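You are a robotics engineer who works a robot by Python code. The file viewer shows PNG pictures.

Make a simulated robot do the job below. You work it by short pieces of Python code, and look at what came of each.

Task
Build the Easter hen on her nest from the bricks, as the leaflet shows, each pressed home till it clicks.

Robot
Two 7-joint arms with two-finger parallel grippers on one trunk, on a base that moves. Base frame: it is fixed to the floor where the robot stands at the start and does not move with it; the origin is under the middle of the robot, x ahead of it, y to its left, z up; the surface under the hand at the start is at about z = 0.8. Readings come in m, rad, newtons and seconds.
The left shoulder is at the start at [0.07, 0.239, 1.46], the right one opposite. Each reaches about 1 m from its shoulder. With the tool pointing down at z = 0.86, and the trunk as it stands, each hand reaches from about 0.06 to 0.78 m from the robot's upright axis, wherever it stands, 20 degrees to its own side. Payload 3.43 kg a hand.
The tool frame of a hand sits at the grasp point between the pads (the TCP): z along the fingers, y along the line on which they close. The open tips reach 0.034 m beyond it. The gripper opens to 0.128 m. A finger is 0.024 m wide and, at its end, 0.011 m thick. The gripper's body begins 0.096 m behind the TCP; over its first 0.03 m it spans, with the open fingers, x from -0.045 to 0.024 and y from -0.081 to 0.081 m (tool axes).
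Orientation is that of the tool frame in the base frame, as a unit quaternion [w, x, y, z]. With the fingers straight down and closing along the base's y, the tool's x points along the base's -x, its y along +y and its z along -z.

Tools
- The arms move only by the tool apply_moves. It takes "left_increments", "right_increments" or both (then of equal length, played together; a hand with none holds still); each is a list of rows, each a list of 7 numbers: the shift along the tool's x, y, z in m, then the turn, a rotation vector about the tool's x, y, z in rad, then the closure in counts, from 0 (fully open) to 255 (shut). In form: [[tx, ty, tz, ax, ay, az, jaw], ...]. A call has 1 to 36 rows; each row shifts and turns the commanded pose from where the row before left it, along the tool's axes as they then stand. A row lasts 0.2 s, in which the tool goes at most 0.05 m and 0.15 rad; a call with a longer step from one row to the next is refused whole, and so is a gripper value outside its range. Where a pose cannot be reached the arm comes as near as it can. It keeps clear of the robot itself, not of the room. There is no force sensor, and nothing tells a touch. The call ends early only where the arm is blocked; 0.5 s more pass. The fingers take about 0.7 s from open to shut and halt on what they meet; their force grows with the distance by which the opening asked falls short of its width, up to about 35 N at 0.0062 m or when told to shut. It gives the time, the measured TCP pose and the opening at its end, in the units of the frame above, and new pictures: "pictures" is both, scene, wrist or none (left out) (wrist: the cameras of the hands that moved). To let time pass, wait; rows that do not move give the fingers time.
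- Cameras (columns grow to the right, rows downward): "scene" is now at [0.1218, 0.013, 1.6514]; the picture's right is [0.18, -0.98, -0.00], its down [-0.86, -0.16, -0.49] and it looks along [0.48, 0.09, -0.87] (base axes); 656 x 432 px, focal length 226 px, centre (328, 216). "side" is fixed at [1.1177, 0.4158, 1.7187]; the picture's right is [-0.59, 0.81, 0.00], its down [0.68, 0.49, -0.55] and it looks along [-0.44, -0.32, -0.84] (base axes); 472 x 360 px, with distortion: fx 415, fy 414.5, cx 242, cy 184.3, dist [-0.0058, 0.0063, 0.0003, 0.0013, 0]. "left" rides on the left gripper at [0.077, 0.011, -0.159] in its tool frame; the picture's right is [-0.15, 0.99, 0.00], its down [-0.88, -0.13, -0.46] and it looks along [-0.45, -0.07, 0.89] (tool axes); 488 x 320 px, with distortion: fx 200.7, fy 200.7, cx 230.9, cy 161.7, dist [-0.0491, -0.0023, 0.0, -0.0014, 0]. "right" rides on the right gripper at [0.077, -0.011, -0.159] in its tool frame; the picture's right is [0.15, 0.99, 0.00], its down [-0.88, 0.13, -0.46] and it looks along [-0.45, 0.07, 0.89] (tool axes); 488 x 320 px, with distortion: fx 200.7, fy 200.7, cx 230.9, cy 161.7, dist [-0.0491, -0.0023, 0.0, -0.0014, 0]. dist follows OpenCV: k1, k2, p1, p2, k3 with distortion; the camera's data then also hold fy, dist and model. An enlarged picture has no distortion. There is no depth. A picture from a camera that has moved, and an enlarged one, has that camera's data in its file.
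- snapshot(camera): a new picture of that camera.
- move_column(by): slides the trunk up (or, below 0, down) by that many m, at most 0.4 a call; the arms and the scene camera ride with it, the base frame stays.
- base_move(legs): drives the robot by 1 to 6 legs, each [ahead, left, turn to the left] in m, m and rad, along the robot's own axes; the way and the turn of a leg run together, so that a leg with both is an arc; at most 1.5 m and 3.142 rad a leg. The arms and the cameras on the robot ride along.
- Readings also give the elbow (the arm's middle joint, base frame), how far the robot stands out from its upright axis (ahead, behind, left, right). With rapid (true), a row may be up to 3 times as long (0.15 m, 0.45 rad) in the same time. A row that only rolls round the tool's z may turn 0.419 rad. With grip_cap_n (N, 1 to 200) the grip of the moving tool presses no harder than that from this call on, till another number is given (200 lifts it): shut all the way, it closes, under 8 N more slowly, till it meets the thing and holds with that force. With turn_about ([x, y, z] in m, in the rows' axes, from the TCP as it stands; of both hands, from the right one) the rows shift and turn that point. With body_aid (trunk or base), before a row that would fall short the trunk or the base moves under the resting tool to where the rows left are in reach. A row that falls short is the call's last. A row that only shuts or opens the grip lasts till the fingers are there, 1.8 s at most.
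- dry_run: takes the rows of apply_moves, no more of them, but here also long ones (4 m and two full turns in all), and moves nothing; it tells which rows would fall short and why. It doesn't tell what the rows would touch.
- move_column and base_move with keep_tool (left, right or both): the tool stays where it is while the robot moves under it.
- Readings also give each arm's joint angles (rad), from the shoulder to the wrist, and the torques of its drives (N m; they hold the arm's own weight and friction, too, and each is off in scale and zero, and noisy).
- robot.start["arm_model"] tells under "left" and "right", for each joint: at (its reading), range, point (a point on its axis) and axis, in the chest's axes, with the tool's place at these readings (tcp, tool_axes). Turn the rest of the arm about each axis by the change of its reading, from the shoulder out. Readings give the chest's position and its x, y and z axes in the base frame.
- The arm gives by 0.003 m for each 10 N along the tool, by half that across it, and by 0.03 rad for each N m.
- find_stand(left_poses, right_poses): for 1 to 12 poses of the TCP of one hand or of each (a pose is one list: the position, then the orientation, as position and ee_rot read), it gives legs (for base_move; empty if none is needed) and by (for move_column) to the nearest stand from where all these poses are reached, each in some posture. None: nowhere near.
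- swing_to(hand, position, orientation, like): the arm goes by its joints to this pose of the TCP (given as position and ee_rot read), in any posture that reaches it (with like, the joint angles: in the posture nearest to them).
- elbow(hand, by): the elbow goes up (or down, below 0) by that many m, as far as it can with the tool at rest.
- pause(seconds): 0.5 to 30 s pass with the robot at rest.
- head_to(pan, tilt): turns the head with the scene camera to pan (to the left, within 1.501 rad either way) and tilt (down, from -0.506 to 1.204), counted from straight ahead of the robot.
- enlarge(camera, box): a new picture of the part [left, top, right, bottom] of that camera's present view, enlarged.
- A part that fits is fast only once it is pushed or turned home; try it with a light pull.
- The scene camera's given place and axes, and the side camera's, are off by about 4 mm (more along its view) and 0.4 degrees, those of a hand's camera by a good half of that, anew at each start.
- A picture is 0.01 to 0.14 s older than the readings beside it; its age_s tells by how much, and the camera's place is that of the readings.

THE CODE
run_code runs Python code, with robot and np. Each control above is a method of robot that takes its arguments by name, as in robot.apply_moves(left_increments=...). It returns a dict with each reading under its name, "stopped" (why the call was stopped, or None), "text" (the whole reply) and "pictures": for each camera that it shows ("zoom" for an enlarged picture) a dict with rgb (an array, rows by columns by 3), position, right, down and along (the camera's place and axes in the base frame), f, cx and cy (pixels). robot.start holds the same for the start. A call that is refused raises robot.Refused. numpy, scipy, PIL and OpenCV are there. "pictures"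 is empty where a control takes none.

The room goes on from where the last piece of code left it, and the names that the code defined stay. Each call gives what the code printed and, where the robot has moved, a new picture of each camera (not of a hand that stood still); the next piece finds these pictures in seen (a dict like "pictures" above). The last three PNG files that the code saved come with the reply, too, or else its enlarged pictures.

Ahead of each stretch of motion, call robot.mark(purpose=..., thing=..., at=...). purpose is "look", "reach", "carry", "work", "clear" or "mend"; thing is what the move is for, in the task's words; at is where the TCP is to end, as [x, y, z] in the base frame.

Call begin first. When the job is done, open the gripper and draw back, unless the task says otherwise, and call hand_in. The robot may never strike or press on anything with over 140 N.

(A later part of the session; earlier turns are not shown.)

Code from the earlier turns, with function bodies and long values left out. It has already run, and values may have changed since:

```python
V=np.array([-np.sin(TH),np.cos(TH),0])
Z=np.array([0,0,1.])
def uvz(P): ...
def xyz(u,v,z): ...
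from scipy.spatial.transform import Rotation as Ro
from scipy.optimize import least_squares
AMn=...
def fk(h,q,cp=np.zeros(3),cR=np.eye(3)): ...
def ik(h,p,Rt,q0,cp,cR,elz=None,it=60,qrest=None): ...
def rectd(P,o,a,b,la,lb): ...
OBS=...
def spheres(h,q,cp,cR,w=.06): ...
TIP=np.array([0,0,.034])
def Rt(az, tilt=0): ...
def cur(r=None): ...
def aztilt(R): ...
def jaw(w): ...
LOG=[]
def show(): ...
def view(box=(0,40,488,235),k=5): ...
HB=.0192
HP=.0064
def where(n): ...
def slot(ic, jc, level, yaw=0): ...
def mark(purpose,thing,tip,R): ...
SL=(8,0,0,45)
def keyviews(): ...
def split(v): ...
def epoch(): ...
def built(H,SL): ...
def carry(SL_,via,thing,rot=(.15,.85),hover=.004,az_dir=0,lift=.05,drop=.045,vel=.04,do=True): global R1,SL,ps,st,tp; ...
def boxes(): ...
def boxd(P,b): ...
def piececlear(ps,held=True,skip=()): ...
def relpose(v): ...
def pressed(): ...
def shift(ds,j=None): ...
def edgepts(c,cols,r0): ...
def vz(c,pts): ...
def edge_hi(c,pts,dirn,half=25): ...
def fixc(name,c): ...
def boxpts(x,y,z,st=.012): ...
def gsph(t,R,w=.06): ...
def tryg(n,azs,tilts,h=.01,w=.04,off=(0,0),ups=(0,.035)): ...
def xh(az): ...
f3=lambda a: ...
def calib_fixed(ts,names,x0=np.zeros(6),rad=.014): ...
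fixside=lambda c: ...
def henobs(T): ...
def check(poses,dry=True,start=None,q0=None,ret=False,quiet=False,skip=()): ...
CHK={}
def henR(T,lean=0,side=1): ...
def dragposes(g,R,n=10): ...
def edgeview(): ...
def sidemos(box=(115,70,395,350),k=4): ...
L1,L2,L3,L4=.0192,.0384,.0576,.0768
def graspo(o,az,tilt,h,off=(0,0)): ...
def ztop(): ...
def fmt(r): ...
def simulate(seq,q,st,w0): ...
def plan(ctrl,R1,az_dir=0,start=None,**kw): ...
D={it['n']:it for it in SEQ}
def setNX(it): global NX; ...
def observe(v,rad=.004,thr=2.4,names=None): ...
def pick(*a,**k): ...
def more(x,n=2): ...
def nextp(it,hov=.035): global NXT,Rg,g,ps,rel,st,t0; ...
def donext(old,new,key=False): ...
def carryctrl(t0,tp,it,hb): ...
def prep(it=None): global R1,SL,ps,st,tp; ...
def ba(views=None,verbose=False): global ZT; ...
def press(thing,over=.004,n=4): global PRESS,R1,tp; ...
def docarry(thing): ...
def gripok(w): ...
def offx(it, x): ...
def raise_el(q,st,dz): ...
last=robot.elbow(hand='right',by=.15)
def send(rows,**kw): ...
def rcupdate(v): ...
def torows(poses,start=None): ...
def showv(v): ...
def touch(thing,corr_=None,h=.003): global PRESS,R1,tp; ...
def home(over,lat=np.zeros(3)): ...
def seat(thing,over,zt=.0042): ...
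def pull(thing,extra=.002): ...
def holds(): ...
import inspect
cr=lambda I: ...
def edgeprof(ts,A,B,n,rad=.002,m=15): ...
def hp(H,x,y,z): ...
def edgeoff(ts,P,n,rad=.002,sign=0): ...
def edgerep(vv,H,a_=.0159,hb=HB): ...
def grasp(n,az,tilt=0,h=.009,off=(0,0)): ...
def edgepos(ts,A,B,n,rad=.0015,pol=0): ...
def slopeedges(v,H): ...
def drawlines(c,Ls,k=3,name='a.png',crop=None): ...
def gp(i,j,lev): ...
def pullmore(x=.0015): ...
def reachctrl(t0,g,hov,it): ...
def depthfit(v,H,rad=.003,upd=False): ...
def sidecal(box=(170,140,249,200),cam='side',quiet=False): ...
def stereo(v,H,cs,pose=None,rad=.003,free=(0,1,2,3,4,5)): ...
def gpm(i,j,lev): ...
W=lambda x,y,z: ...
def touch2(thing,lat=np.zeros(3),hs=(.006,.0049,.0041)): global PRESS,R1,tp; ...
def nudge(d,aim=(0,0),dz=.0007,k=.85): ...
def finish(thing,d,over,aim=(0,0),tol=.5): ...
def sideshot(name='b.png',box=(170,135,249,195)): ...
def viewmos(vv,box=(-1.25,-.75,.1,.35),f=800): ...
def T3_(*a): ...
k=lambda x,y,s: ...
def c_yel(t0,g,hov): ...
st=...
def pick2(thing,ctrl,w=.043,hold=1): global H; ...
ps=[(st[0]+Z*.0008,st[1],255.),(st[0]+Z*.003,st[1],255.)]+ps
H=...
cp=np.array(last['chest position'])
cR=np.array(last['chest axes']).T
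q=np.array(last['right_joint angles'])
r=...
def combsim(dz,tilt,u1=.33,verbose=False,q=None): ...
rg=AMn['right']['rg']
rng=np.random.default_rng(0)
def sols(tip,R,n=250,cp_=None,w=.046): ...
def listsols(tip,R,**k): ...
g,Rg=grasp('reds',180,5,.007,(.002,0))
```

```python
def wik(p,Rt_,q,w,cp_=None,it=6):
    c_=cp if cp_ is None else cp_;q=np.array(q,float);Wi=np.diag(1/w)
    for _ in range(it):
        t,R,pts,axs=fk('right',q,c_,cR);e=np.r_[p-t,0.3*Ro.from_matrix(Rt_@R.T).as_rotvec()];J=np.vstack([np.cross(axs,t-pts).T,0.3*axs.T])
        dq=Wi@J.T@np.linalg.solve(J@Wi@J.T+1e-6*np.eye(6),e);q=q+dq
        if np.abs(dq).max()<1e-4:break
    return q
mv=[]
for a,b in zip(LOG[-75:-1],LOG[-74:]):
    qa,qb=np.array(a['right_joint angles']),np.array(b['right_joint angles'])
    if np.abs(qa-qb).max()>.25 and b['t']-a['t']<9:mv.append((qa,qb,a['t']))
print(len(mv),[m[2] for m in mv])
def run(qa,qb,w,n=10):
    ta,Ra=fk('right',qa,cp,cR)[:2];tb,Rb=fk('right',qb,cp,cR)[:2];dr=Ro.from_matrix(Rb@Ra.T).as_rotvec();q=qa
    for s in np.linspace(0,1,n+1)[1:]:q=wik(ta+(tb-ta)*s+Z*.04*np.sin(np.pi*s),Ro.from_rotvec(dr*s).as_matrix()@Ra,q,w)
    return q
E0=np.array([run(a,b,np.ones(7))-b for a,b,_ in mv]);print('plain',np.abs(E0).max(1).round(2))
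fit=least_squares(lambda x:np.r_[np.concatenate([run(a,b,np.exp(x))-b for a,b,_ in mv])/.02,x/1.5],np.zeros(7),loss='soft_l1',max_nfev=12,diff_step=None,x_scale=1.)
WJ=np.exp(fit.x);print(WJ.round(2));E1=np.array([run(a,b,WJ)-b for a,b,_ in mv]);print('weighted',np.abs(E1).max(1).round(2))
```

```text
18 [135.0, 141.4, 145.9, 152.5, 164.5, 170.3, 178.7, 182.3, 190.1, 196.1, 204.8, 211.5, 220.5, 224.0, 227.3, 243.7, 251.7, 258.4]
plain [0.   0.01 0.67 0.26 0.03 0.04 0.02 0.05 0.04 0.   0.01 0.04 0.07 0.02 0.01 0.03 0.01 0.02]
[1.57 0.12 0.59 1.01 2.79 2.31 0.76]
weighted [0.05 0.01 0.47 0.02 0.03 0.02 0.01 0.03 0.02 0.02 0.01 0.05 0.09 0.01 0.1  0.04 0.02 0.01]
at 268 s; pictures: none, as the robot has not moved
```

```python
def raise_el2(q,st,dz,n=30):
    z0=fk('right',q,cp,cR)[2][3][2]
    for s in np.linspace(0,1,n):q,e=ik('right',st[0],st[1],q,cp,cR,elz=z0+dz*s)
    return q
def combsim(dz,tilt,u1=.33,verbose=False,t0tilt=12):
    q=np.array(last['right_joint angles'])
    t0=slot(5.5,2.5,L4+2*HP)[0]+Z*.009;R0=Rt(180,t0tilt);t1=t0+Z*.035
    for a in np.linspace(0,1,5):q,e=ik('right',t0+Z*.035*a-R0@TIP,R0,q,cp,cR)
    st0=(t1-R0@TIP,R0);q0=raise_el2(q,st0,dz)
    g,Rg=grasp('reds',180,tilt,.007,(.002,0))
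    ps_=plan([xyz(.44,-.475,.94),xyz(u1+.02,-.45,.915),xyz(u1,-.33,.865),xyz(u1+.005,-.2,.84),np.r_[g[:2],.845],g+Z*.03],Rg,w=.046,start=st0,rot=(.0,.3),v=.03)+[(g-Rg@TIP,Rg,jaw(.046))]
    r=check(ps_,q0=q0,quiet=True);print(dz,tilt,q.round(2),q0.round(2),'\n   go  ',fmt(r),r['margin'])
    if verbose:print(r['Q'].round(2))
    tp=slot(5.5,2.5,L4+2*HP+HB)[0]+Z*.0165
    ps_=plan([g+Z*.02,xyz(u1+.005,-.18,.84),xyz(u1,-.33,.87),xyz(u1+.02,-.45,.94),np.r_[tp[:2],.965],tp+Z*.016,tp],Rg,start=(g-Rg@TIP,Rg),v=.03)
    r=check(ps_,q0=r['q'],quiet=True);print('   back',fmt(r),r['margin'])
    if verbose:print(r['Q'].round(2))
for dz in(.02,.04,.06,.08):
    for tilt in(0,4): combsim(dz,tilt)
```

```text
0.02 0 [ 1.1   1.61 -1.94  2.02  1.2  -0.62 -0.22] [-0.33  1.64 -0.58  2.02  1.19 -0.53 -0.16] 
   go   BAD mg 0.2 q6 0.43 step 0.16 {'hen': (15, 30)} elb [ 0.18 -0.34  1.3 ] q [-0.4  1.2 -1.3  2.2 -0.1 -1.   0.8] [0.74 0.81 1.29 0.2  1.67 1.01 2.15]
   back ok  mg 0.24 q6 0.42 step 0.23 {'hen': (17, 30)} elb [ 0.21 -0.39  1.36] q [-0.4  1.4 -0.3  2.   1.1 -1.1 -0.2] [0.71 0.75 1.29 0.24 1.71 0.9  2.15]
0.02 4 [ 1.1   1.61 -1.94  2.02  1.2  -0.62 -0.22] [-0.33  1.64 -0.58  2.02  1.19 -0.53 -0.16] 
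   go   BAD mg 0.22 q6 0.32 step 0.20 {'hen': (24, 30)} elb [ 0.2  -0.36  1.3 ] q [-0.2  1.3 -1.5  2.2 -0.3 -0.9  1. ] [0.78 0.79 1.04 0.22 1.67 1.07 1.99]
   back BAD mg 0.27 q6 0.31 step 0.19 {'hen': (25, 30)} elb [ 0.21 -0.41  1.4 ] q [-0.4  1.5 -0.3  2.   1.1 -0.9 -0.2] [0.74 0.74 1.05 0.27 1.69 1.1  1.98]
0.04 0 [ 1.1   1.61 -1.94  2.02  1.2  -0.62 -0.22] [-0.67  1.72 -0.32  2.02  1.15 -0.44 -0.07] 
   go   BAD mg 0.2 q6 0.35 step 0.15 {'hen': (15, 30)} elb [ 0.18 -0.33  1.3 ] q [-0.5  1.2 -1.2  2.2 -0.1 -1.   0.8] [0.49 0.76 1.4  0.2  1.71 1.01 2.18]
   back BAD mg 0.04 q6 0.38 step 0.21 {'hen': (17, 30)} elb [ 0.3  -0.47  1.48] q [-1.1  1.8  0.1  2.   1.1 -0.6  0.1] [0.04 0.69 1.4  0.24 1.71 1.04 2.18]
0.04 4 [ 1.1   1.61 -1.94  2.02  1.2  -0.62 -0.22] [-0.67  1.72 -0.32  2.02  1.15 -0.44 -0.07] 
   go   BAD mg 0.22 q6 0.29 step 0.18 {'hen': (24, 30)} elb [ 0.19 -0.35  1.3 ] q [-0.3  1.3 -1.4  2.2 -0.3 -0.9  1. ] [0.49 0.75 1.12 0.22 1.71 1.08 2.01]
   back BAD mg 0.09 q6 0.29 step 0.27 {'hen': (25, 30)} elb [ 0.26 -0.45  1.47] q [-1.1  1.7  0.1  2.   1.1 -0.6  0. ] [0.09 0.7  1.12 0.27 1.7  1.11 2.  ]
0.06 0 [ 1.1   1.61 -1.94  2.02  1.2  -0.62 -0.22] [-0.81  1.82 -0.27  2.02  1.07 -0.32  0.08] 
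   go   BAD mg 0.2 q6 0.29 step 0.14 {'hen': (15, 30)} elb [ 0.17 -0.32  1.3 ] q [-0.5  1.2 -1.1  2.2 -0.1 -1.   0.7] [0.34 0.72 1.44 0.2  1.79 1.01 2.19]
   back BAD mg 0.06 q6 0.37 step 0.15 {'hen': (17, 30)} elb [ 0.33 -0.48  1.5 ] q [-1.1  1.9  0.   2.   1.1 -0.5  0.2] [0.06 0.62 1.44 0.24 1.74 1.04 2.19]
0.06 4 [ 1.1   1.61 -1.94  2.02  1.2  -0.62 -0.22] [-0.81  1.82 -0.27  2.02  1.07 -0.32  0.08] 
   go   BAD mg 0.22 q6 0.26 step 0.17 {'hen': (24, 30)} elb [ 0.19 -0.35  1.3 ] q [-0.3  1.3 -1.4  2.2 -0.3 -0.9  0.9] [0.34 0.72 1.15 0.22 1.79 1.08 2.01]
   back BAD mg 0.12 q6 0.28 step 0.18 {'hen': (25, 30)} elb [ 0.29 -0.47  1.48] q [-1.   1.8  0.   2.   1.1 -0.5  0.1] [0.12 0.68 1.15 0.27 1.73 1.11 2.01]
0.08 0 [ 1.1   1.61 -1.94  2.02  1.2  -0.62 -0.22] [-0.92  1.94 -0.27  2.02  0.77 -0.2   0.46] 
   go   BAD mg 0.2 q6 0.19 step 0.10 {'hen': (15, 30)} elb [ 0.16 -0.31  1.3 ] q [-0.6  1.2 -1.   2.2 -0.1 -0.9  0.7] [0.23 0.62 1.6  0.2  2.09 1.02 2.24]
   back BAD mg 0.03 q6 0.28 step 0.10 {'hen': (17, 30)} elb [ 0.41 -0.5   1.53] q [-1.1  2.1 -0.1  2.   0.9 -0.3  0.6] [0.03 0.39 1.6  0.24 1.98 1.05 2.23]
0.08 4 [ 1.1   1.61 -1.94  2.02  1.2  -0.62 -0.22] [-0.92  1.94 -0.27  2.02  0.77 -0.2   0.46] 
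   go   BAD mg 0.22 q6 0.18 step 0.14 {'hen': (24, 30)} elb [ 0.18 -0.34  1.3 ] q [-0.4  1.3 -1.3  2.2 -0.3 -0.9  0.9] [0.23 0.62 1.29 0.22 2.09 1.09 2.05]
   back BAD mg 0.09 q6 0.23 step 0.13 {'hen': (25, 30)} elb [ 0.36 -0.49  1.52] q [-1.1  2.  -0.1  2.   0.9 -0.3  0.5] [0.09 0.49 1.3  0.27 1.97 1.12 2.04]
at 268 s; pictures: none, as the robot has not moved
```

```python
def selfmove(q,st,q1,n=40):
    q=np.array(q,float)
    for a in np.linspace(q[0],q1,n):
        for _ in range(3):
            t,R,pts,axs=fk('right',q,cp,cR);e=np.r_[st[0]-t,0.3*Ro.from_matrix(st[1]@R.T).as_rotvec(),a-q[0]];J=np.vstack([np.cross(axs,t-pts).T,0.3*axs.T,np.eye(7)[0]])
            q=q+np.linalg.solve(J.T@J+1e-8*np.eye(7),J.T@e)
    return q
def combpaths(st0,tilt,u1):
    g,Rg=grasp('reds',180,tilt,.007,(.002,0))
    go=plan([xyz(.44,-.475,.94),xyz(u1+.02,-.45,.915),xyz(u1,-.33,.865),xyz(u1+.005,-.2,.838),np.r_[g[:2],.84],g+Z*.028],Rg,w=.046,start=st0,rot=(.0,.3),v=.03)+[(g-Rg@TIP,Rg,jaw(.046))]
    tp=slot(5.5,2.5,L4+2*HP+HB)[0]+Z*.0165
    bk=plan([g+Z*.02,xyz(u1+.005,-.18,.84),xyz(u1,-.33,.87),xyz(u1+.02,-.45,.94),np.r_[tp[:2],.965],tp+Z*.016,tp],Rg,start=(g-Rg@TIP,Rg),v=.03)
    return go,bk
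q=np.array(last['right_joint angles']);t0=slot(5.5,2.5,L4+2*HP)[0]+Z*.009;R0=Rt(180,12);t1=t0+Z*.035
for a in np.linspace(0,1,5):q,e=ik('right',t0+Z*.035*a-R0@TIP,R0,q,cp,cR)
st0=(t1-R0@TIP,R0);z0=fk('right',q,cp,cR)[2][3][2]
for q1 in(.7,.4,.1,-.2):
  q0=selfmove(q,st0,q1);print('q0',q0.round(2),'dz',(fk('right',q0,cp,cR)[2][3][2]-z0).round(4))
  for tilt in(0,3):
    go,bk=combpaths(st0,tilt,.33);r=check(go,q0=q0,quiet=True);print('  ',tilt,'go  ',fmt(r),r['margin']);Qg=r['Q'];r=check(bk,q0=r['q'],quiet=True);print('     back',fmt(r),r['margin'])
    if q1==.1 and tilt==3:QQ=np.vstack([Qg,r['Q']])
print(QQ.round(2))
```

```text
q0 [ 0.7   1.61 -1.55  2.02  1.2  -0.61 -0.21] dz 0.0042
   0 go   BAD mg 0.21 q6 0.53 step 0.18 {'hen': (15, 30)} elb [ 0.26 -0.4   1.28] q [ 0.3  1.2 -2.1  2.2 -0.2 -1.   1.1] [1.45 0.87 0.45 0.21 1.66 0.96 1.85]
     back ok  mg 0.24 q6 0.54 step 0.18 {'hen': (17, 30)} elb [ 0.24 -0.43  1.41] q [ 0.7  1.5 -1.5  2.   1.1 -0.9 -0.1] [1.45 0.83 0.44 0.24 1.7  0.98 1.85]
   3 go   ok  mg 0.23 q6 0.44 step 0.21 {'hen': (21, 30)} elb [ 0.26 -0.4   1.28] q [ 0.4  1.2 -2.2  2.2 -0.4 -1.   1.3] [1.51 0.86 0.33 0.23 1.65 0.99 1.75]
     back ok  mg 0.26 q6 0.46 step 0.21 {'hen': (23, 30)} elb [ 0.23 -0.42  1.42] q [ 0.7  1.5 -1.5  2.   1.1 -0.8 -0.1] [1.51 0.81 0.32 0.26 1.69 1.01 1.75]
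q0 [ 0.4   1.61 -1.26  2.02  1.2  -0.59 -0.2 ] dz 0.0073
   0 go   BAD mg 0.21 q6 0.50 step 0.17 {'hen': (15, 30)} elb [ 0.23 -0.38  1.29] q [ 0.1  1.2 -1.8  2.2 -0.2 -1.   1. ] [1.21 0.87 0.74 0.21 1.66 0.98 1.98]
     back ok  mg 0.24 q6 0.51 step 0.18 {'hen': (17, 30)} elb [ 0.23 -0.42  1.41] q [ 0.4  1.5 -1.2  2.   1.1 -1.  -0.1] [1.21 0.83 0.74 0.24 1.7  1.   1.98]
   3 go   ok  mg 0.23 q6 0.41 step 0.20 {'hen': (21, 30)} elb [ 0.23 -0.39  1.29] q [ 0.1  1.2 -1.9  2.2 -0.3 -1.   1.1] [1.29 0.85 0.62 0.23 1.65 1.02 1.87]
     back ok  mg 0.26 q6 0.42 step 0.20 {'hen': (23, 30)} elb [ 0.23 -0.42  1.42] q [ 0.4  1.5 -1.2  2.   1.1 -0.9 -0.1] [1.29 0.81 0.62 0.26 1.69 1.05 1.87]
q0 [ 0.1   1.62 -0.98  2.02  1.2  -0.58 -0.19] dz 0.011
   0 go   BAD mg 0.21 q6 0.48 step 0.17 {'hen': (15, 30)} elb [ 0.21 -0.36  1.29] q [-0.2  1.2 -1.6  2.2 -0.2 -1.   0.9] [0.98 0.86 1.   0.21 1.66 0.99 2.08]
     back ok  mg 0.24 q6 0.47 step 0.17 {'hen': (17, 30)} elb [ 0.23 -0.42  1.4 ] q [ 0.1  1.5 -0.8  2.   1.1 -1.  -0.1] [0.99 0.81 1.01 0.24 1.71 1.02 2.07]
   3 go   ok  mg 0.23 q6 0.39 step 0.20 {'hen': (21, 30)} elb [ 0.21 -0.37  1.3 ] q [-0.1  1.3 -1.7  2.2 -0.3 -0.9  1. ] [1.07 0.84 0.87 0.23 1.66 1.04 1.97]
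     back ok  mg 0.26 q6 0.39 step 0.20 {'hen': (23, 30)} elb [ 0.22 -0.42  1.41] q [ 0.1  1.5 -0.8  2.   1.1 -0.9 -0.1] [1.07 0.8  0.87 0.26 1.69 1.07 1.96]
q0 [-0.2   1.63 -0.7   2.02  1.19 -0.55 -0.17] dz 0.0165
   0 go   BAD mg 0.21 q6 0.45 step 0.17 {'hen': (15, 30)} elb [ 0.19 -0.34  1.29] q [-0.3  1.2 -1.3  2.2 -0.1 -1.   0.8] [0.8  0.83 1.23 0.21 1.67 1.01 2.14]
     back ok  mg 0.24 q6 0.44 step 0.17 {'hen': (17, 30)} elb [ 0.22 -0.41  1.38] q [-0.2  1.4 -0.5  2.   1.1 -1.  -0.1] [0.79 0.78 1.23 0.24 1.71 0.96 2.13]
   3 go   ok  mg 0.23 q6 0.36 step 0.19 {'hen': (21, 30)} elb [ 0.2  -0.36  1.3 ] q [-0.2  1.3 -1.5  2.2 -0.3 -0.9  1. ] [0.88 0.81 1.06 0.23 1.67 1.06 2.02]
     back BAD mg 0.26 q6 0.35 step 0.18 {'hen': (23, 30)} elb [ 0.22 -0.41  1.4 ] q [-0.3  1.5 -0.5  2.   1.1 -0.9 -0.1] [0.85 0.76 1.06 0.26 1.69 1.08 2.01]
[[ 0.1   1.62 -0.98  2.02  1.2  -0.58 -0.19]
 [ 0.09  1.63 -0.99  2.02  1.2  -0.56 -0.2 ]
 [ 0.07  1.66 -1.01  2.02  1.2  -0.52 -0.2 ]
 [ 0.05  1.69 -1.04  2.02  1.18 -0.49 -0.19]
 [ 0.03  1.71 -1.08  2.01  1.15 -0.47 -0.17]
 [ 0.01  1.72 -1.12  2.01  1.09 -0.45 -0.13]
 [-0.    1.72 -1.18  2.01  0.97 -0.42 -0.02]
 [ 0.01  1.71 -1.27  2.03  0.79 -0.39  0.13]
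 [ 0.04  1.69 -1.36  2.06  0.58 -0.39  0.31]
 [ 0.07  1.66 -1.45  2.09  0.39 -0.42  0.48]
 [ 0.08  1.63 -1.52  2.11  0.22 -0.45  0.64]
 [ 0.07  1.6  -1.57  2.14  0.07 -0.51  0.77]
 [ 0.05  1.56 -1.61  2.17 -0.05 -0.57  0.87]
 [ 0.02  1.52 -1.64  2.19 -0.14 -0.64  0.94]
 [-0.01  1.48 -1.66  2.21 -0.21 -0.71  0.99]
 [-0.04  1.42 -1.68  2.24 -0.26 -0.79  1.02]
 [-0.07  1.37 -1.69  2.26 -0.28 -0.88  1.03]
 [-0.08  1.33 -1.69  2.28 -0.29 -0.94  1.02]
 [-0.08  1.31 -1.7   2.28 -0.29 -0.96  1.02]
 [-0.07  1.26 -1.69  2.2  -0.28 -0.93  1.03]
 [-0.07  1.26 -1.69  2.2  -0.28 -0.93  1.03]
 [-0.08  1.28 -1.69  2.22 -0.29 -0.94  1.03]
 [-0.08  1.33 -1.69  2.25 -0.3  -0.91  1.04]
 [-0.06  1.4  -1.69  2.25 -0.29 -0.83  1.04]
 [-0.03  1.46 -1.67  2.23 -0.24 -0.75  1.01]
 [ 0.01  1.51 -1.65  2.21 -0.18 -0.68  0.97]
 [ 0.05  1.56 -1.63  2.19 -0.09 -0.6   0.9 ]
 [ 0.08  1.6  -1.6   2.17  0.02 -0.53  0.81]
 [ 0.1   1.64 -1.56  2.14  0.16 -0.48  0.69]
 [ 0.1   1.68 -1.5   2.12  0.33 -0.43  0.54]
 [ 0.08  1.71 -1.42  2.1   0.52 -0.4   0.37]
 [ 0.04  1.74 -1.32  2.08  0.72 -0.39  0.2 ]
 [ 0.    1.77 -1.21  2.07  0.91 -0.4   0.05]
 [-0.01  1.77 -1.12  2.06  1.04 -0.46 -0.06]
 [ 0.    1.75 -1.04  2.07  1.12 -0.54 -0.1 ]
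 [ 0.03  1.71 -0.97  2.08  1.15 -0.65 -0.11]
 [ 0.06  1.66 -0.9   2.09  1.16 -0.76 -0.11]
 [ 0.09  1.59 -0.84  2.08  1.17 -0.87 -0.11]
 [ 0.09  1.54 -0.84  2.04  1.14 -0.88 -0.11]
 [ 0.08  1.52 -0.85  2.03  1.13 -0.88 -0.12]]
at 268 s; pictures: none, as the robot has not moved
```

```python
D['w22B'].update(az=153,tilt=12,h=.009,w=.046,ctrl1=lambda t0,g,hov:[t0+Z*.018,t0+Z*.04,xyz(.585,-.54,.925),np.r_[(g+V*.004)[:2],.875],g+Z*hov],rot1=(.1,.7))
if nextp(D['w22B']): v=donext('yellow 2x4 plate','white 2x2 brick')
```

```text
rows 10 ok  mg 0.5 q6 0.57 step 0.13 {'pane': (19, 30)} elb [ 0.35 -0.48  1.36] q [ 1.1  1.2 -1.9  1.6  1.2 -0.6  0.3]
near (mm,row): {('fing', 'built w22C_g77'): (4.9, 0.0), ('fing', 'built redp_g98'): (3.3, 0.0), ('fing', 'built yel_g105'): (3.3, 0.75), ('fing', 'w22B'): (7.0, 11.0)}
every row is in reach
t 271.2 tip [ 610.23 -583.5   844.58] az,tilt,roll [152.98  12.32   0.24] w 0.0459 elbow [ 0.35 -0.48  1.37] q [1.107, 1.203, -1.981, 1.592, 1.197, -0.534, 0.353] tq [11.72, 9.38, 7.03, 0.64, -0.19, 0.03, -0.02]
model q [ 1.05  1.19 -1.9   1.57  1.21 -0.57  0.32]
w22B [3.8 4.  4.  3.9] [[1.3, 0.5], [1.3, 0.7], [1.5, 0.4], [1.5, 0.6]]
 view 111 15 plate 11 med 0.96 bad 0 d [-0.73 -1.68  2.34 -1.61 -0.64  0.56] plate ([507.76, -477.32], -0.18)
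by camera: tip [ 610.04 -583.96  843.35] az,tilt,roll [153.    12.45   0.19]
 turn vs commanded (deg) [ 0.13 -0.31  0.12]
w22B ([609.94, -584.25], -26.86)
at 271 s; pictures: scene, right, side, a.png
```

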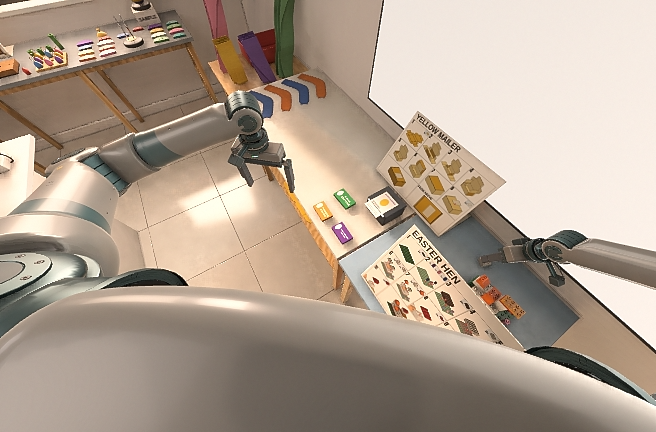

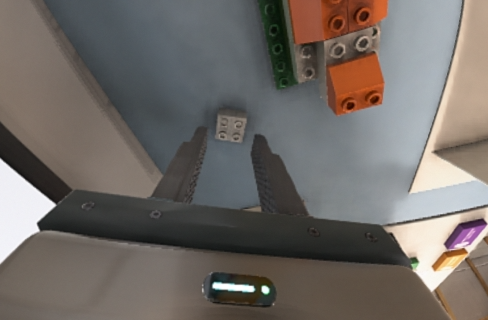

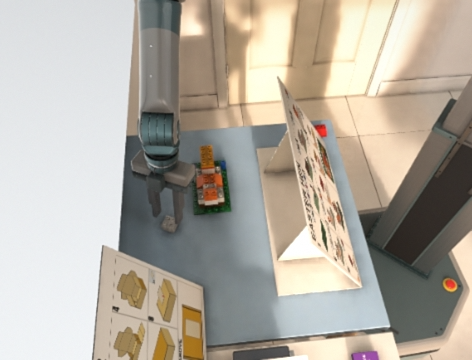

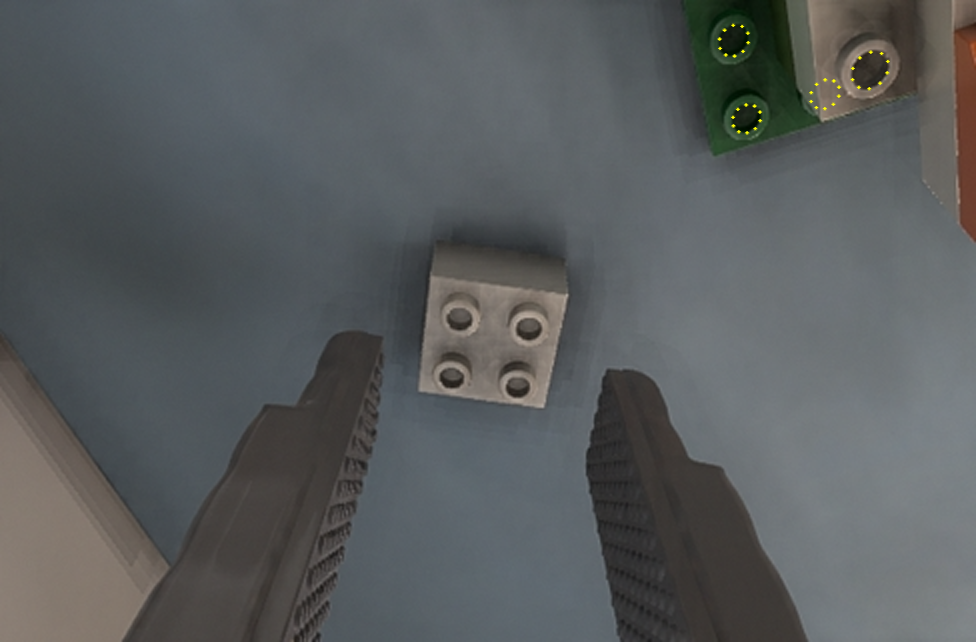

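```python
v=pick2('white 2x2 brick',lambda t0,g:[np.r_[g[:2],g[2]+.7*(t0[2]-g[2])],np.r_[g[:2],g[2]+.3*(t0[2]-g[2])],g],w=.0425)
if gripok(.032):
    NX['ctrl2']=lambda t0,tp:[t0+Z*.012,xyz(.605,-.575,.875),xyz(.575,-.545,.945),np.r_[tp[:2],.945],tp+Z*.016,tp];NX['rot2']=(.3,.8)
    ok=prep();print(ok,CHK['clear'])
    ps=[(st[0]+Z*.002,st[1],255.)]+ps
    for p_,R_,j_ in ps: print(f3(p_+R_@TIP), np.round(aztilt(R_),1),j_)
    if ok: v=docarry('white 2x2 brick');depthfit(v,H)
```

```text
ok  mg 0.57 q6 0.47 step 0.03 {'pane': (19, 30), 'paneB': (25, 30)} elb [ 0.37 -0.48  1.34] q [ 1.   1.1 -2.   1.5  1.2 -0.5  0.3]
near (mm,row): {('fing', 'w22B'): (5.2, 2.0)}
t 273.3 tip [ 608.93 -584.4   807.31] az,tilt,roll [152.98  11.75   0.32] w 0.0302 elbow [ 0.36 -0.48  1.34] q [1.042, 1.138, -1.981, 1.492, 1.232, -0.476, 0.321] tq [11.98, 10.21, 6.19, 0.28, -0.13, 0.09, -0.03]
wanted [ 609.94 -584.25  807.92]
before ([609.94, -584.25], -26.86)
w22B_g112 [3.6 3.4 4.1 4. ] [[-0.6, -1.6], [-0.7, -1.6], [-0.5, -1.7], [-0.5, -1.6]]
 view 112 16 plate 12 med 1.12 bad 1 d [ 0.04 -0.92  1.17 -3.37 -0.32 -0.15] plate ([506.81, -478.85], -0.2)
by camera: tip [ 608.93 -585.7   807.28] az,tilt,roll [153.14  11.87   0.37]
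 turn vs commanded (deg) [-0.25 -0.15  0.17]
in hand: bottom centre [ 1.51 -0.08 42.23] yaw rel 179.92
after ([609.11, -585.83], -26.78)
in-hand change xyz mm [-0.2   0.02  0.44] yaw -0.01 rms 0.041 [3.7 3.5 4.1 4.1]
rows 12 ok  mg 0.5 q6 0.48 step 0.16 {'pane': (17, 30), 'paneB': (27, 30)} elb [ 0.22 -0.42  1.43] q [ 1.2  1.6 -2.1  2.   1.2 -0.6 -0.2]
to [179.7  11.9   0.4] [ 490.6 -478.8  912.8]
near (mm,row): {('piece', 'built yel_g105'): (5.0, 11.0)}
every row is in reach
True {'wall': (0.06, 0, 30), 'pane': (0.017, 0, 30), 'paneB': (0.027, 0, 30)}
[ 608.9 -585.7  809.3] [153.1  11.9   0.4] 255.0
[ 608.8 -585.4  814.2] [153.1  11.9   0.4] 255.0
[ 608.1 -583.6  828.7] [153.1  11.9   0.4] 255.0
[ 606.6 -579.6  850.8] [153.1  11.9   0.4] 255.0
[ 601.  -571.7  879.5] [153.1  11.9   0.4] 255.0
[ 589.6 -559.6  910.9] [157.1  11.9   0.4] 255.0
[ 573.4 -544.9  932.6] [163.9  11.9   0.4] 255.0
[ 552.4 -527.5  942.8] [170.9  11.9   0.4] 255.0
[ 528.  -508.1  945. ] [177.2  11.9   0.4] 255.0
[ 504.6 -489.8  943.5] [179.7  11.9   0.4] 255.0
[ 490.6 -478.8  934.4] [179.7  11.9   0.4] 255.0
[ 490.6 -478.8  919.7] [179.7  11.9   0.4] 255.0
[ 490.6 -478.8  912.8] [179.7  11.9   0.4] 255.0
t 276.5 tip [ 490.98 -477.17  914.32] az,tilt,roll [179.82  11.85   0.04] w 0.0302 elbow [ 0.22 -0.41  1.44] q [1.114, 1.573, -2.016, 1.979, 1.157, -0.562, -0.182] tq [4.27, 9.22, 6.14, 1.11, 0.02, 0.09, -0.08]
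model q [ 1.17  1.57 -2.07  1.96  1.19 -0.56 -0.21]
 view 113 30 plate 30 med 0.73 bad 0 d [ 0.05 -1.11  1.39 -1.64 -0.08  0.  ] plate ([507.16, -477.17], -0.25)
by camera: tip [ 490.64 -477.74  912.9 ] az,tilt,roll [179.71  11.85   0.1 ]
 turn vs commanded (deg) [ 0.05 -0.1   0.11]
held studs shift [[-0.08, 0.02], [-0.02, -0.06], [-0.08, 0.02], [-0.03, -0.04]] [3.7 4.  4.4 4.4]
piece - seat (u,v,z mm) [-0.3  -0.71  9.61] turn about u,v,z [-0.27  0.02  0.04]
in-hand change xyz mm [-0.14  0.01  0.42] yaw 0.07 rms 0.021 [3.7 4.  4.4 4.4]
at 276 s; pictures: scene, right, side, b.png, a.png
```

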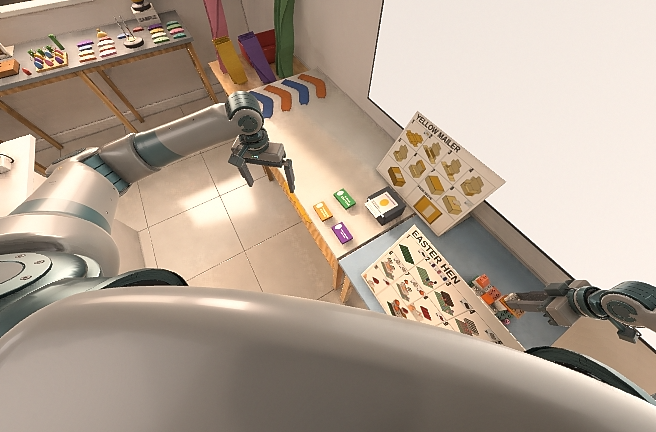

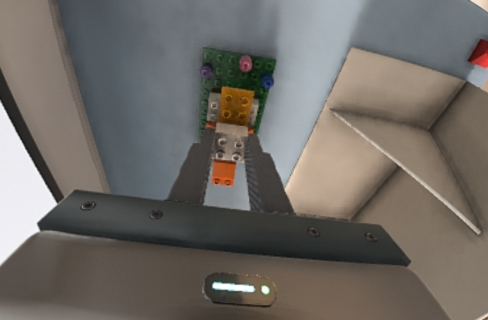

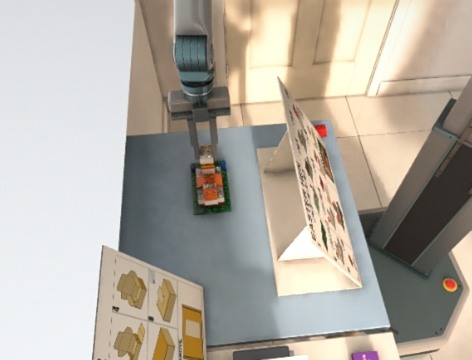

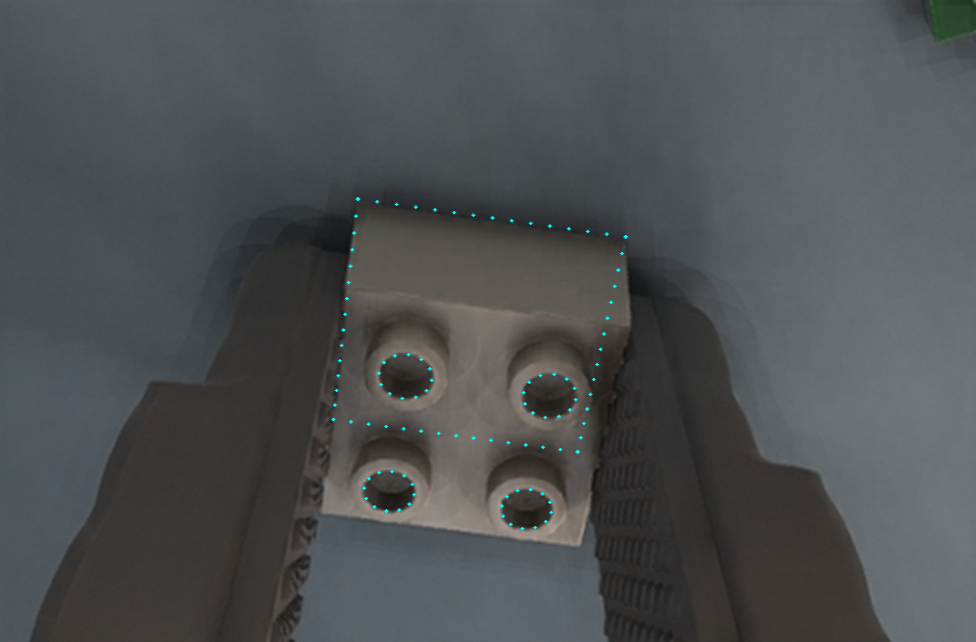

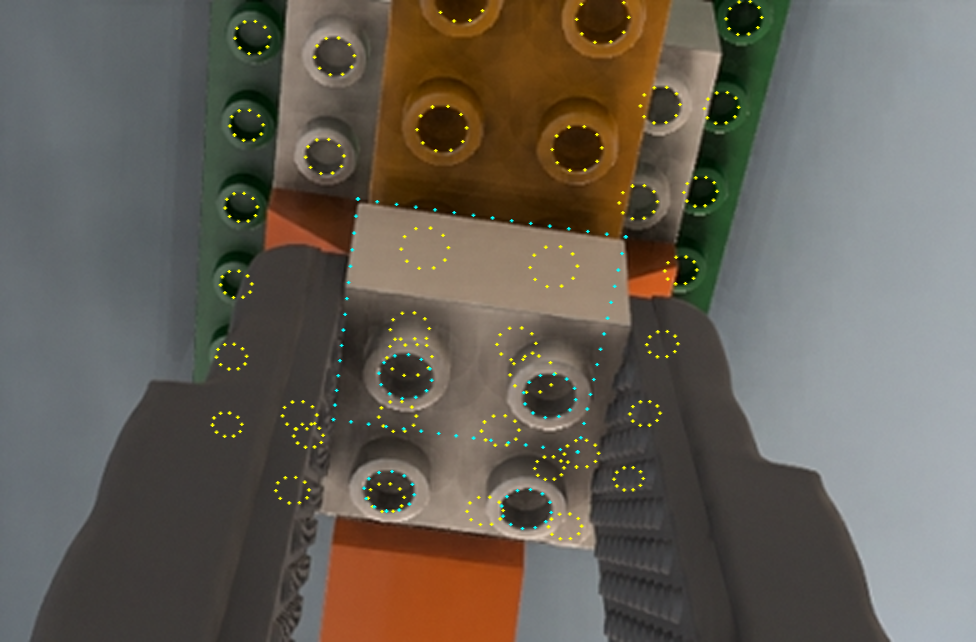

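```python
o=split(v);cs=sidecal((168,125,252,205));H2=stereo(v,H,cs,o['plate'])
p_,R_=o['plate'];S=slot(*SL);print((uvz(p_+R_@H2['t']-S[0])*1000).round(2),uvz(np.degrees(Ro.from_matrix(R_@H2['R']@S[1].T).as_rotvec())).round(2))
if np.linalg.norm(H2['t']-H['t'])<.0012:
    H=dict(H,t=(H['t']+H2['t'])/2,R=Ro.from_rotvec(Ro.from_matrix(H2['R']@H['R'].T).as_rotvec()*[.2,.2,.7]).as_matrix()@H['R'])
    d=touch2('white 2x2 brick',hs=(.0072,.0056,.0047,.0042));sideshot(box=(170,125,249,185))
```

```text
plate 30 tip [ 490.65 -477.73  912.81] [179.71  11.86   0.09] med px 0.26
side cal 32 of 36 med 0.16
stereo: shift [ 0.26  0.05 -0.35] turn [-0.2   0.16  0.06] scores [3.7 4.  4.4 4.4] [2.8 2.5 2.5 2.9] res [0.1 1.  0.2 1.2 0.  1.1 0.  0.7 0.2 0.1 0.5 0.1 0.2 0.  0.5 0.  0.1 0.1 0. ]
[-0.62 -0.65  9.81] [-0.07  0.16  0.02]
t 277.4 tip [ 490.81 -475.85  909.2 ] az,tilt,roll [179.82  11.64   0.12] w 0.0302 elbow [ 0.22 -0.42  1.43] q [1.103, 1.562, -2.021, 1.972, 1.143, -0.55, -0.166] tq [4.26, 9.43, 5.94, 1.35, -0.15, 0.18, -0.01]
plate 31 tip [ 491.33 -476.6   907.75] [179.73  11.9    0.08] med px 0.27
held studs shift [[-0.0, 0.04], [0.0, -0.09], [-0.02, 0.01], [-0.02, -0.05]] [3.8 4.2 4.2 4.6]
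PRESSED piece - seat [0.23 0.46 4.61] turn [-0.24  0.01  0.02]
at 277 s; pictures: scene, right, side, a.png, b.png
```

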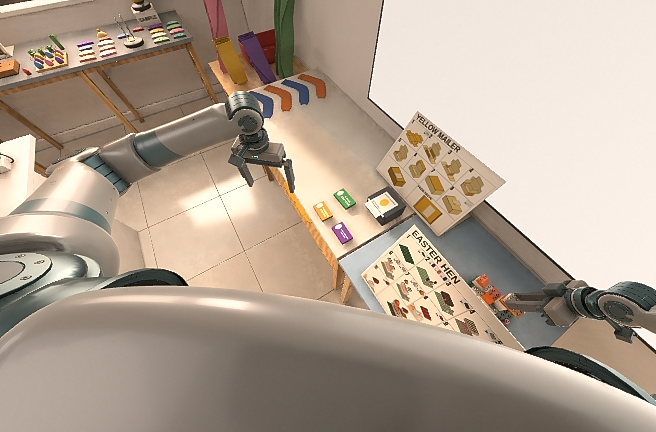

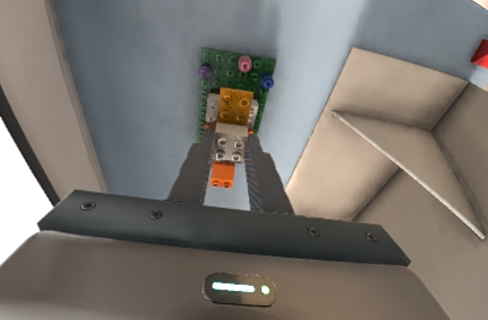

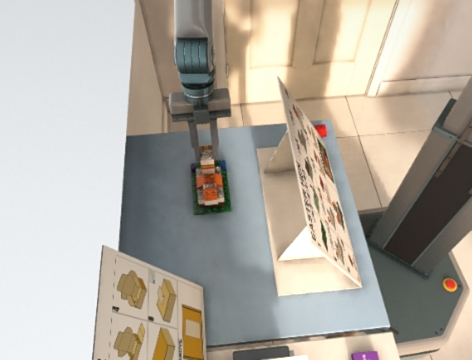

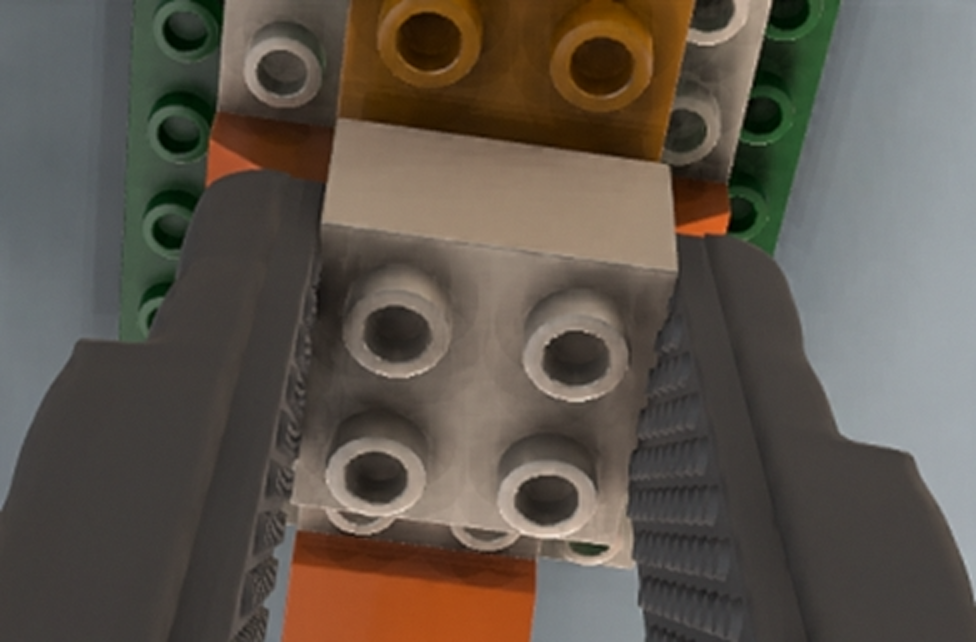

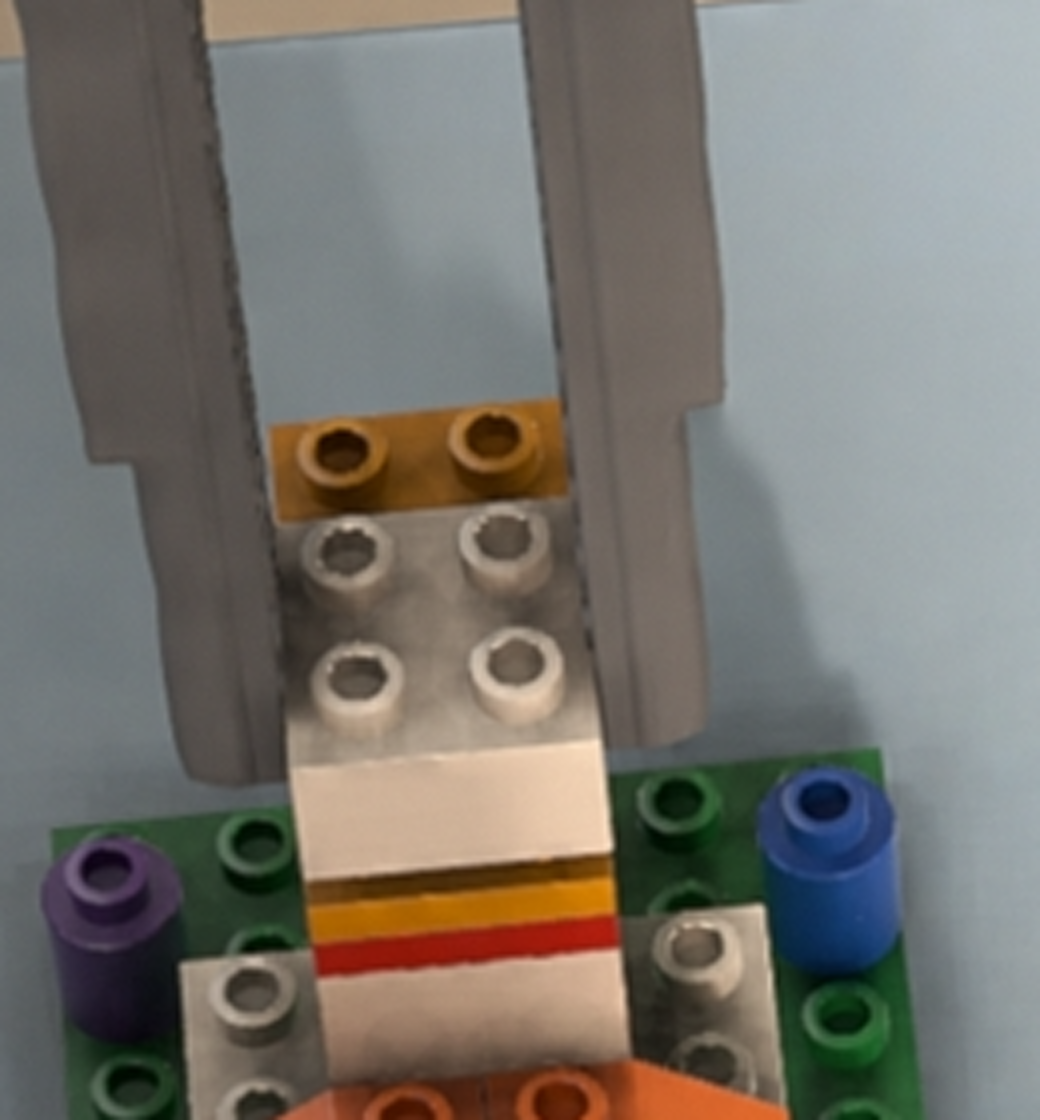

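```python
d=finish('white 2x2 brick',d,.0075,(0,.1));sideshot(box=(170,125,249,185))
```

```text
t 278.7 tip [ 491.75 -477.23  902.69] az,tilt,roll [179.67  11.59   0.03] w 0.0302 elbow [ 0.22 -0.42  1.43] q [1.093, 1.548, -2.021, 1.955, 1.141, -0.536, -0.161] tq [1.24, 5.33, 2.56, 0.63, 0.08, -0.06, -0.05]
plate 30 tip [ 491.18 -476.89  902.94] [179.8   11.91   0.01] med px 0.28
held studs shift [[0.0, 0.04], [0.0, -0.1], [-0.02, 0.01], [-0.01, -0.05]] [3.8 4.2 4.2 4.5]
PRESSED piece - seat [ 0.08  0.16 -0.19] turn [-0.31 -0.01  0.09]
t 280.0 tip [ 493.59 -476.96  906.  ] az,tilt,roll [179.7   11.61   0.39] w 0.0302 elbow [ 0.22 -0.42  1.43] q [1.094, 1.555, -2.014, 1.963, 1.155, -0.55, -0.175] tq [5.59, 9.71, 6.77, 2.09, -0.1, 0.16, -0.03]
plate 28 tip [ 491.13 -476.89  903.09] [179.83  11.97   0.04] med px 0.27
held studs shift [[0.0, 0.05], [0.0, -0.1], [-0.03, 0.01], [-0.02, -0.06]] [3.9 4.2 4.2 4.5]
PULL: hand rose (mm) against {'plate': 0.15, 'read': 3.35}
holds True
at 280 s; pictures: scene, side, a.png, b.png
```

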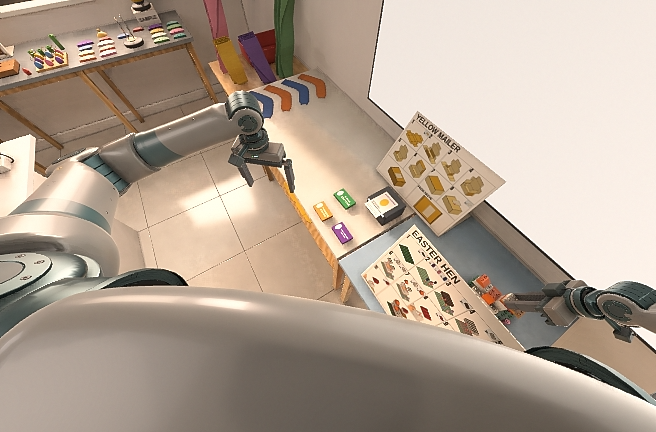

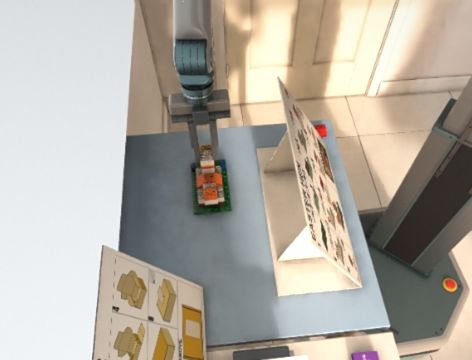

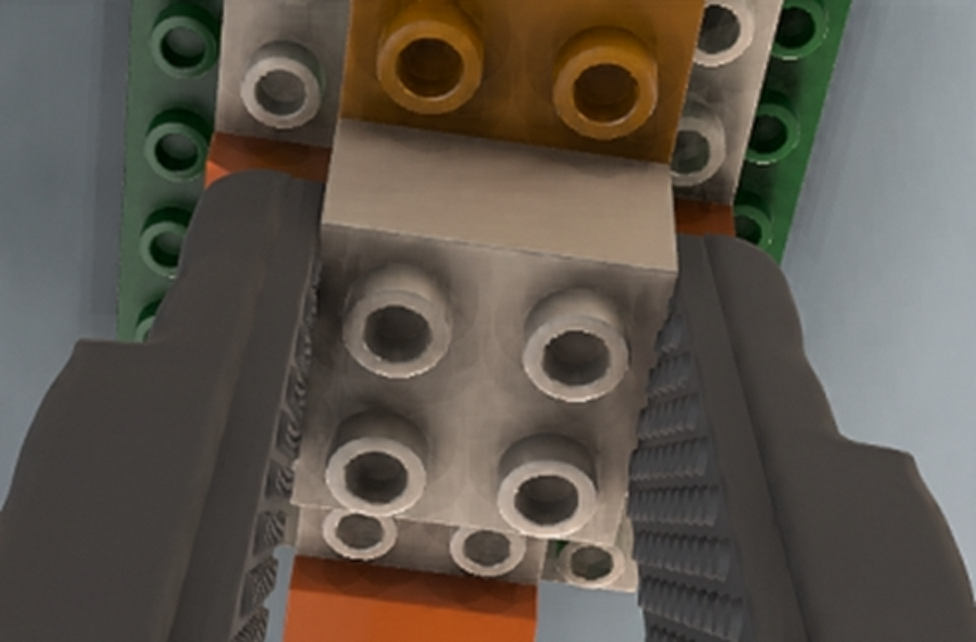

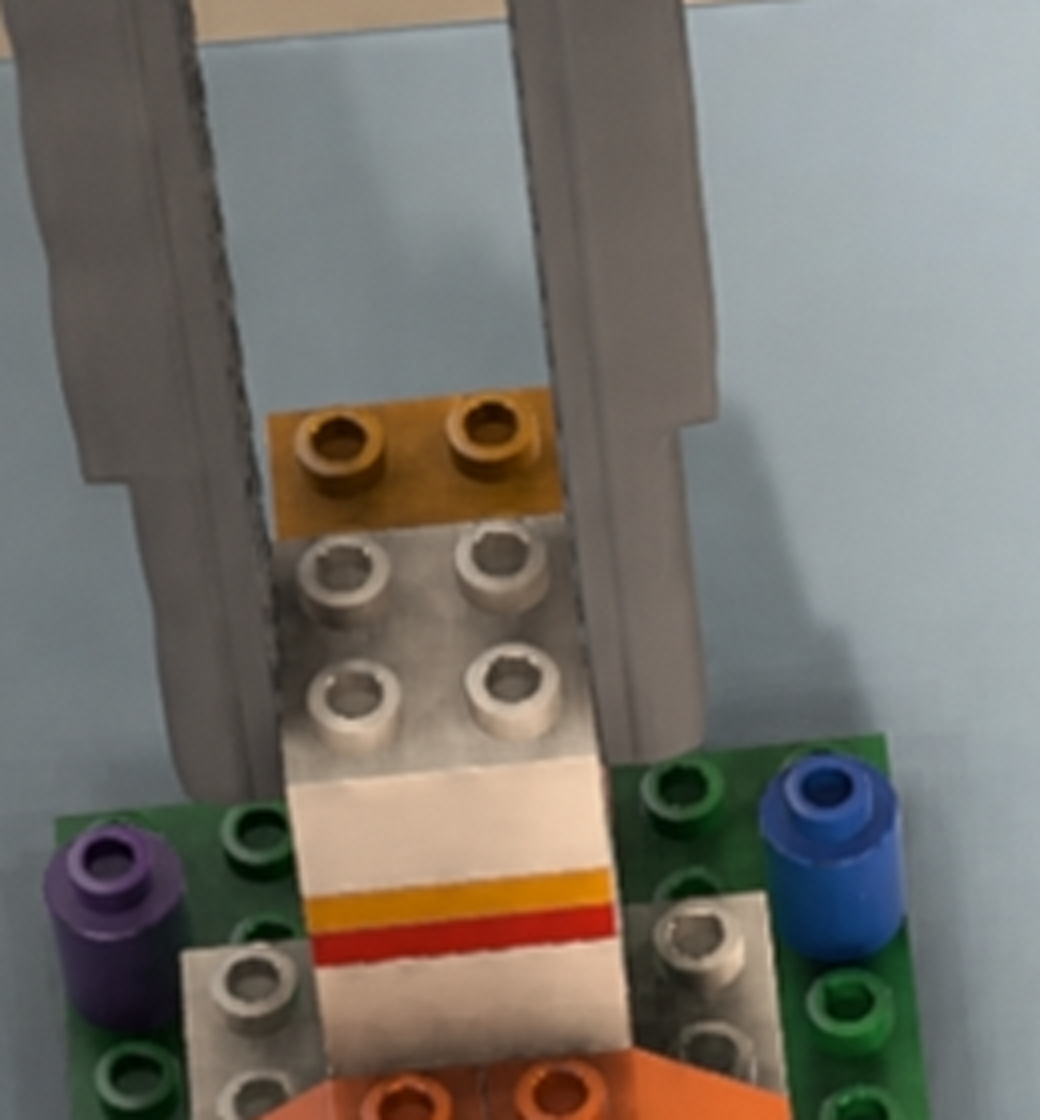

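```python
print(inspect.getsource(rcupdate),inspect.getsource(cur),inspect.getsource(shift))
st=PRESS['o']['plate'];t0=st[0]+st[1]@TIP;dn=.0026
mark('clear','white 2x2 brick',t0+Z*.035,st[1])
send(shift([-Z*dn])+shift([Z*0],jaw(.04)));epoch();built(H,SL)
send(shift([Z*.007,Z*.014,Z*.011,Z*.003],jaw(.046)));show()
q=np.array(last['right_joint angles']);cp=np.array(last['chest position']);cR=np.array(last['chest axes']).T
stc=fk('right',q,cp,cR)[:2];z0=fk('right',q,cp,cR)[2][3][2]
for q1 in(.7,.4,.1,-.2):
    q0=selfmove(q,stc,q1);print(q0.round(2),(fk('right',q0,cp,cR)[2][3][2]-z0).round(4))
```

```text
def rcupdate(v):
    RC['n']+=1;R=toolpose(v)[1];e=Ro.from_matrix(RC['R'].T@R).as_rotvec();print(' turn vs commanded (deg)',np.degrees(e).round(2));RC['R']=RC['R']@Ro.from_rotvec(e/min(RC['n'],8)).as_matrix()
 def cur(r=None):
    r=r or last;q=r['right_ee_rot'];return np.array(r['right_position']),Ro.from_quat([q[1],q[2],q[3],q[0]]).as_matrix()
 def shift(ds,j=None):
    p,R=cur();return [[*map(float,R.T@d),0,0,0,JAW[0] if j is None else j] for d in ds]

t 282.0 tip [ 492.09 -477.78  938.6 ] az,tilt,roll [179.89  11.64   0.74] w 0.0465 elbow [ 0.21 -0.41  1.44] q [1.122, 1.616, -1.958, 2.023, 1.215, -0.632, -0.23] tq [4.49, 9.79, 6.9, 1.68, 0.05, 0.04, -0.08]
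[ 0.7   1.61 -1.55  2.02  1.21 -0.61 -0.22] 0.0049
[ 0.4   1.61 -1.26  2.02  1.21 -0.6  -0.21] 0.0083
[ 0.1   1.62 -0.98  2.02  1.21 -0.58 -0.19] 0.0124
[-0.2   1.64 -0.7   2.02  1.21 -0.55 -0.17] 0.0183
at 282 s; pictures: scene, right, side
```

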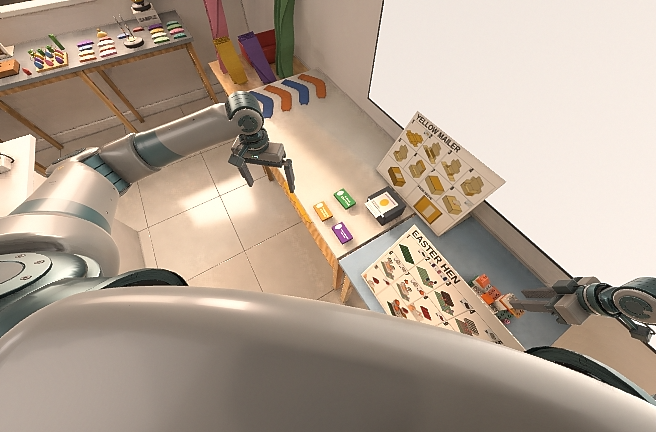

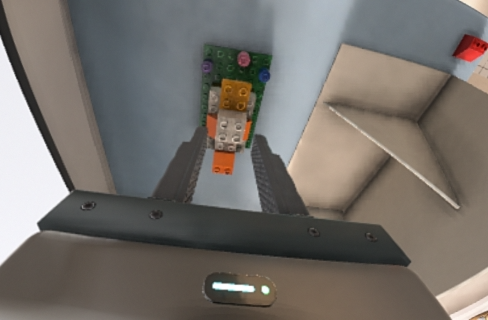

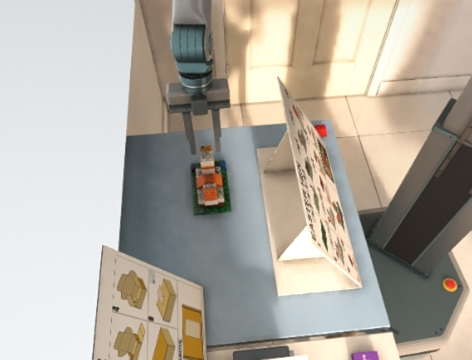

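```python
v=view((0,20,488,235));v['key']=False;observe(v,.004);ba();showv(v);print(where('reds'))
g,Rg=grasp('reds',180,3,.007,(.002,0))
mark('reach','red comb slope',g,Rg)
try:
    last=robot.elbow(hand='right',by=.009);LOG.append(last);print(last['stopped'],last['text'][:200]);show()
except robot.Refused as e: print('refused',e)
```

```text
view 117 40 plate 38 med 0.82 bad 1 d [ 0.39 -2.4   2.14 -2.6   1.82  0.2 ] plate ([508.75, -476.59], -0.18)
by camera: tip [ 492.68 -476.27  936.59] az,tilt,roll [179.9   11.64   0.62]
 turn vs commanded (deg) [-0.28  0.17 -0.04]
([362.9, -149.68], 179.7)
None t: 283.2
left_position: [0.8682, 0.7851, 1.0889]
left_ee_rot: [-0.001, 0.0, 1.0, 0.0]
left_width: 0.1278
left_joint angles: [0.897, 0.855, -1.059, 2.032, 1.178, -1.728, 1.033]
left_joint torques: [23.
t 283.2 tip [ 492.1  -478.06  938.4 ] az,tilt,roll [179.89  11.64   0.74] w 0.0465 elbow [ 0.21 -0.41  1.45] q [1.108, 1.609, -1.957, 2.014, 1.21, -0.618, -0.225] tq [4.02, 9.79, 6.77, 1.8, -0.08, 0.04, -0.06]
at 283 s; pictures: scene, side, 3576_zoom.png, 3577_zoom.png, 3578_zoom.png
```

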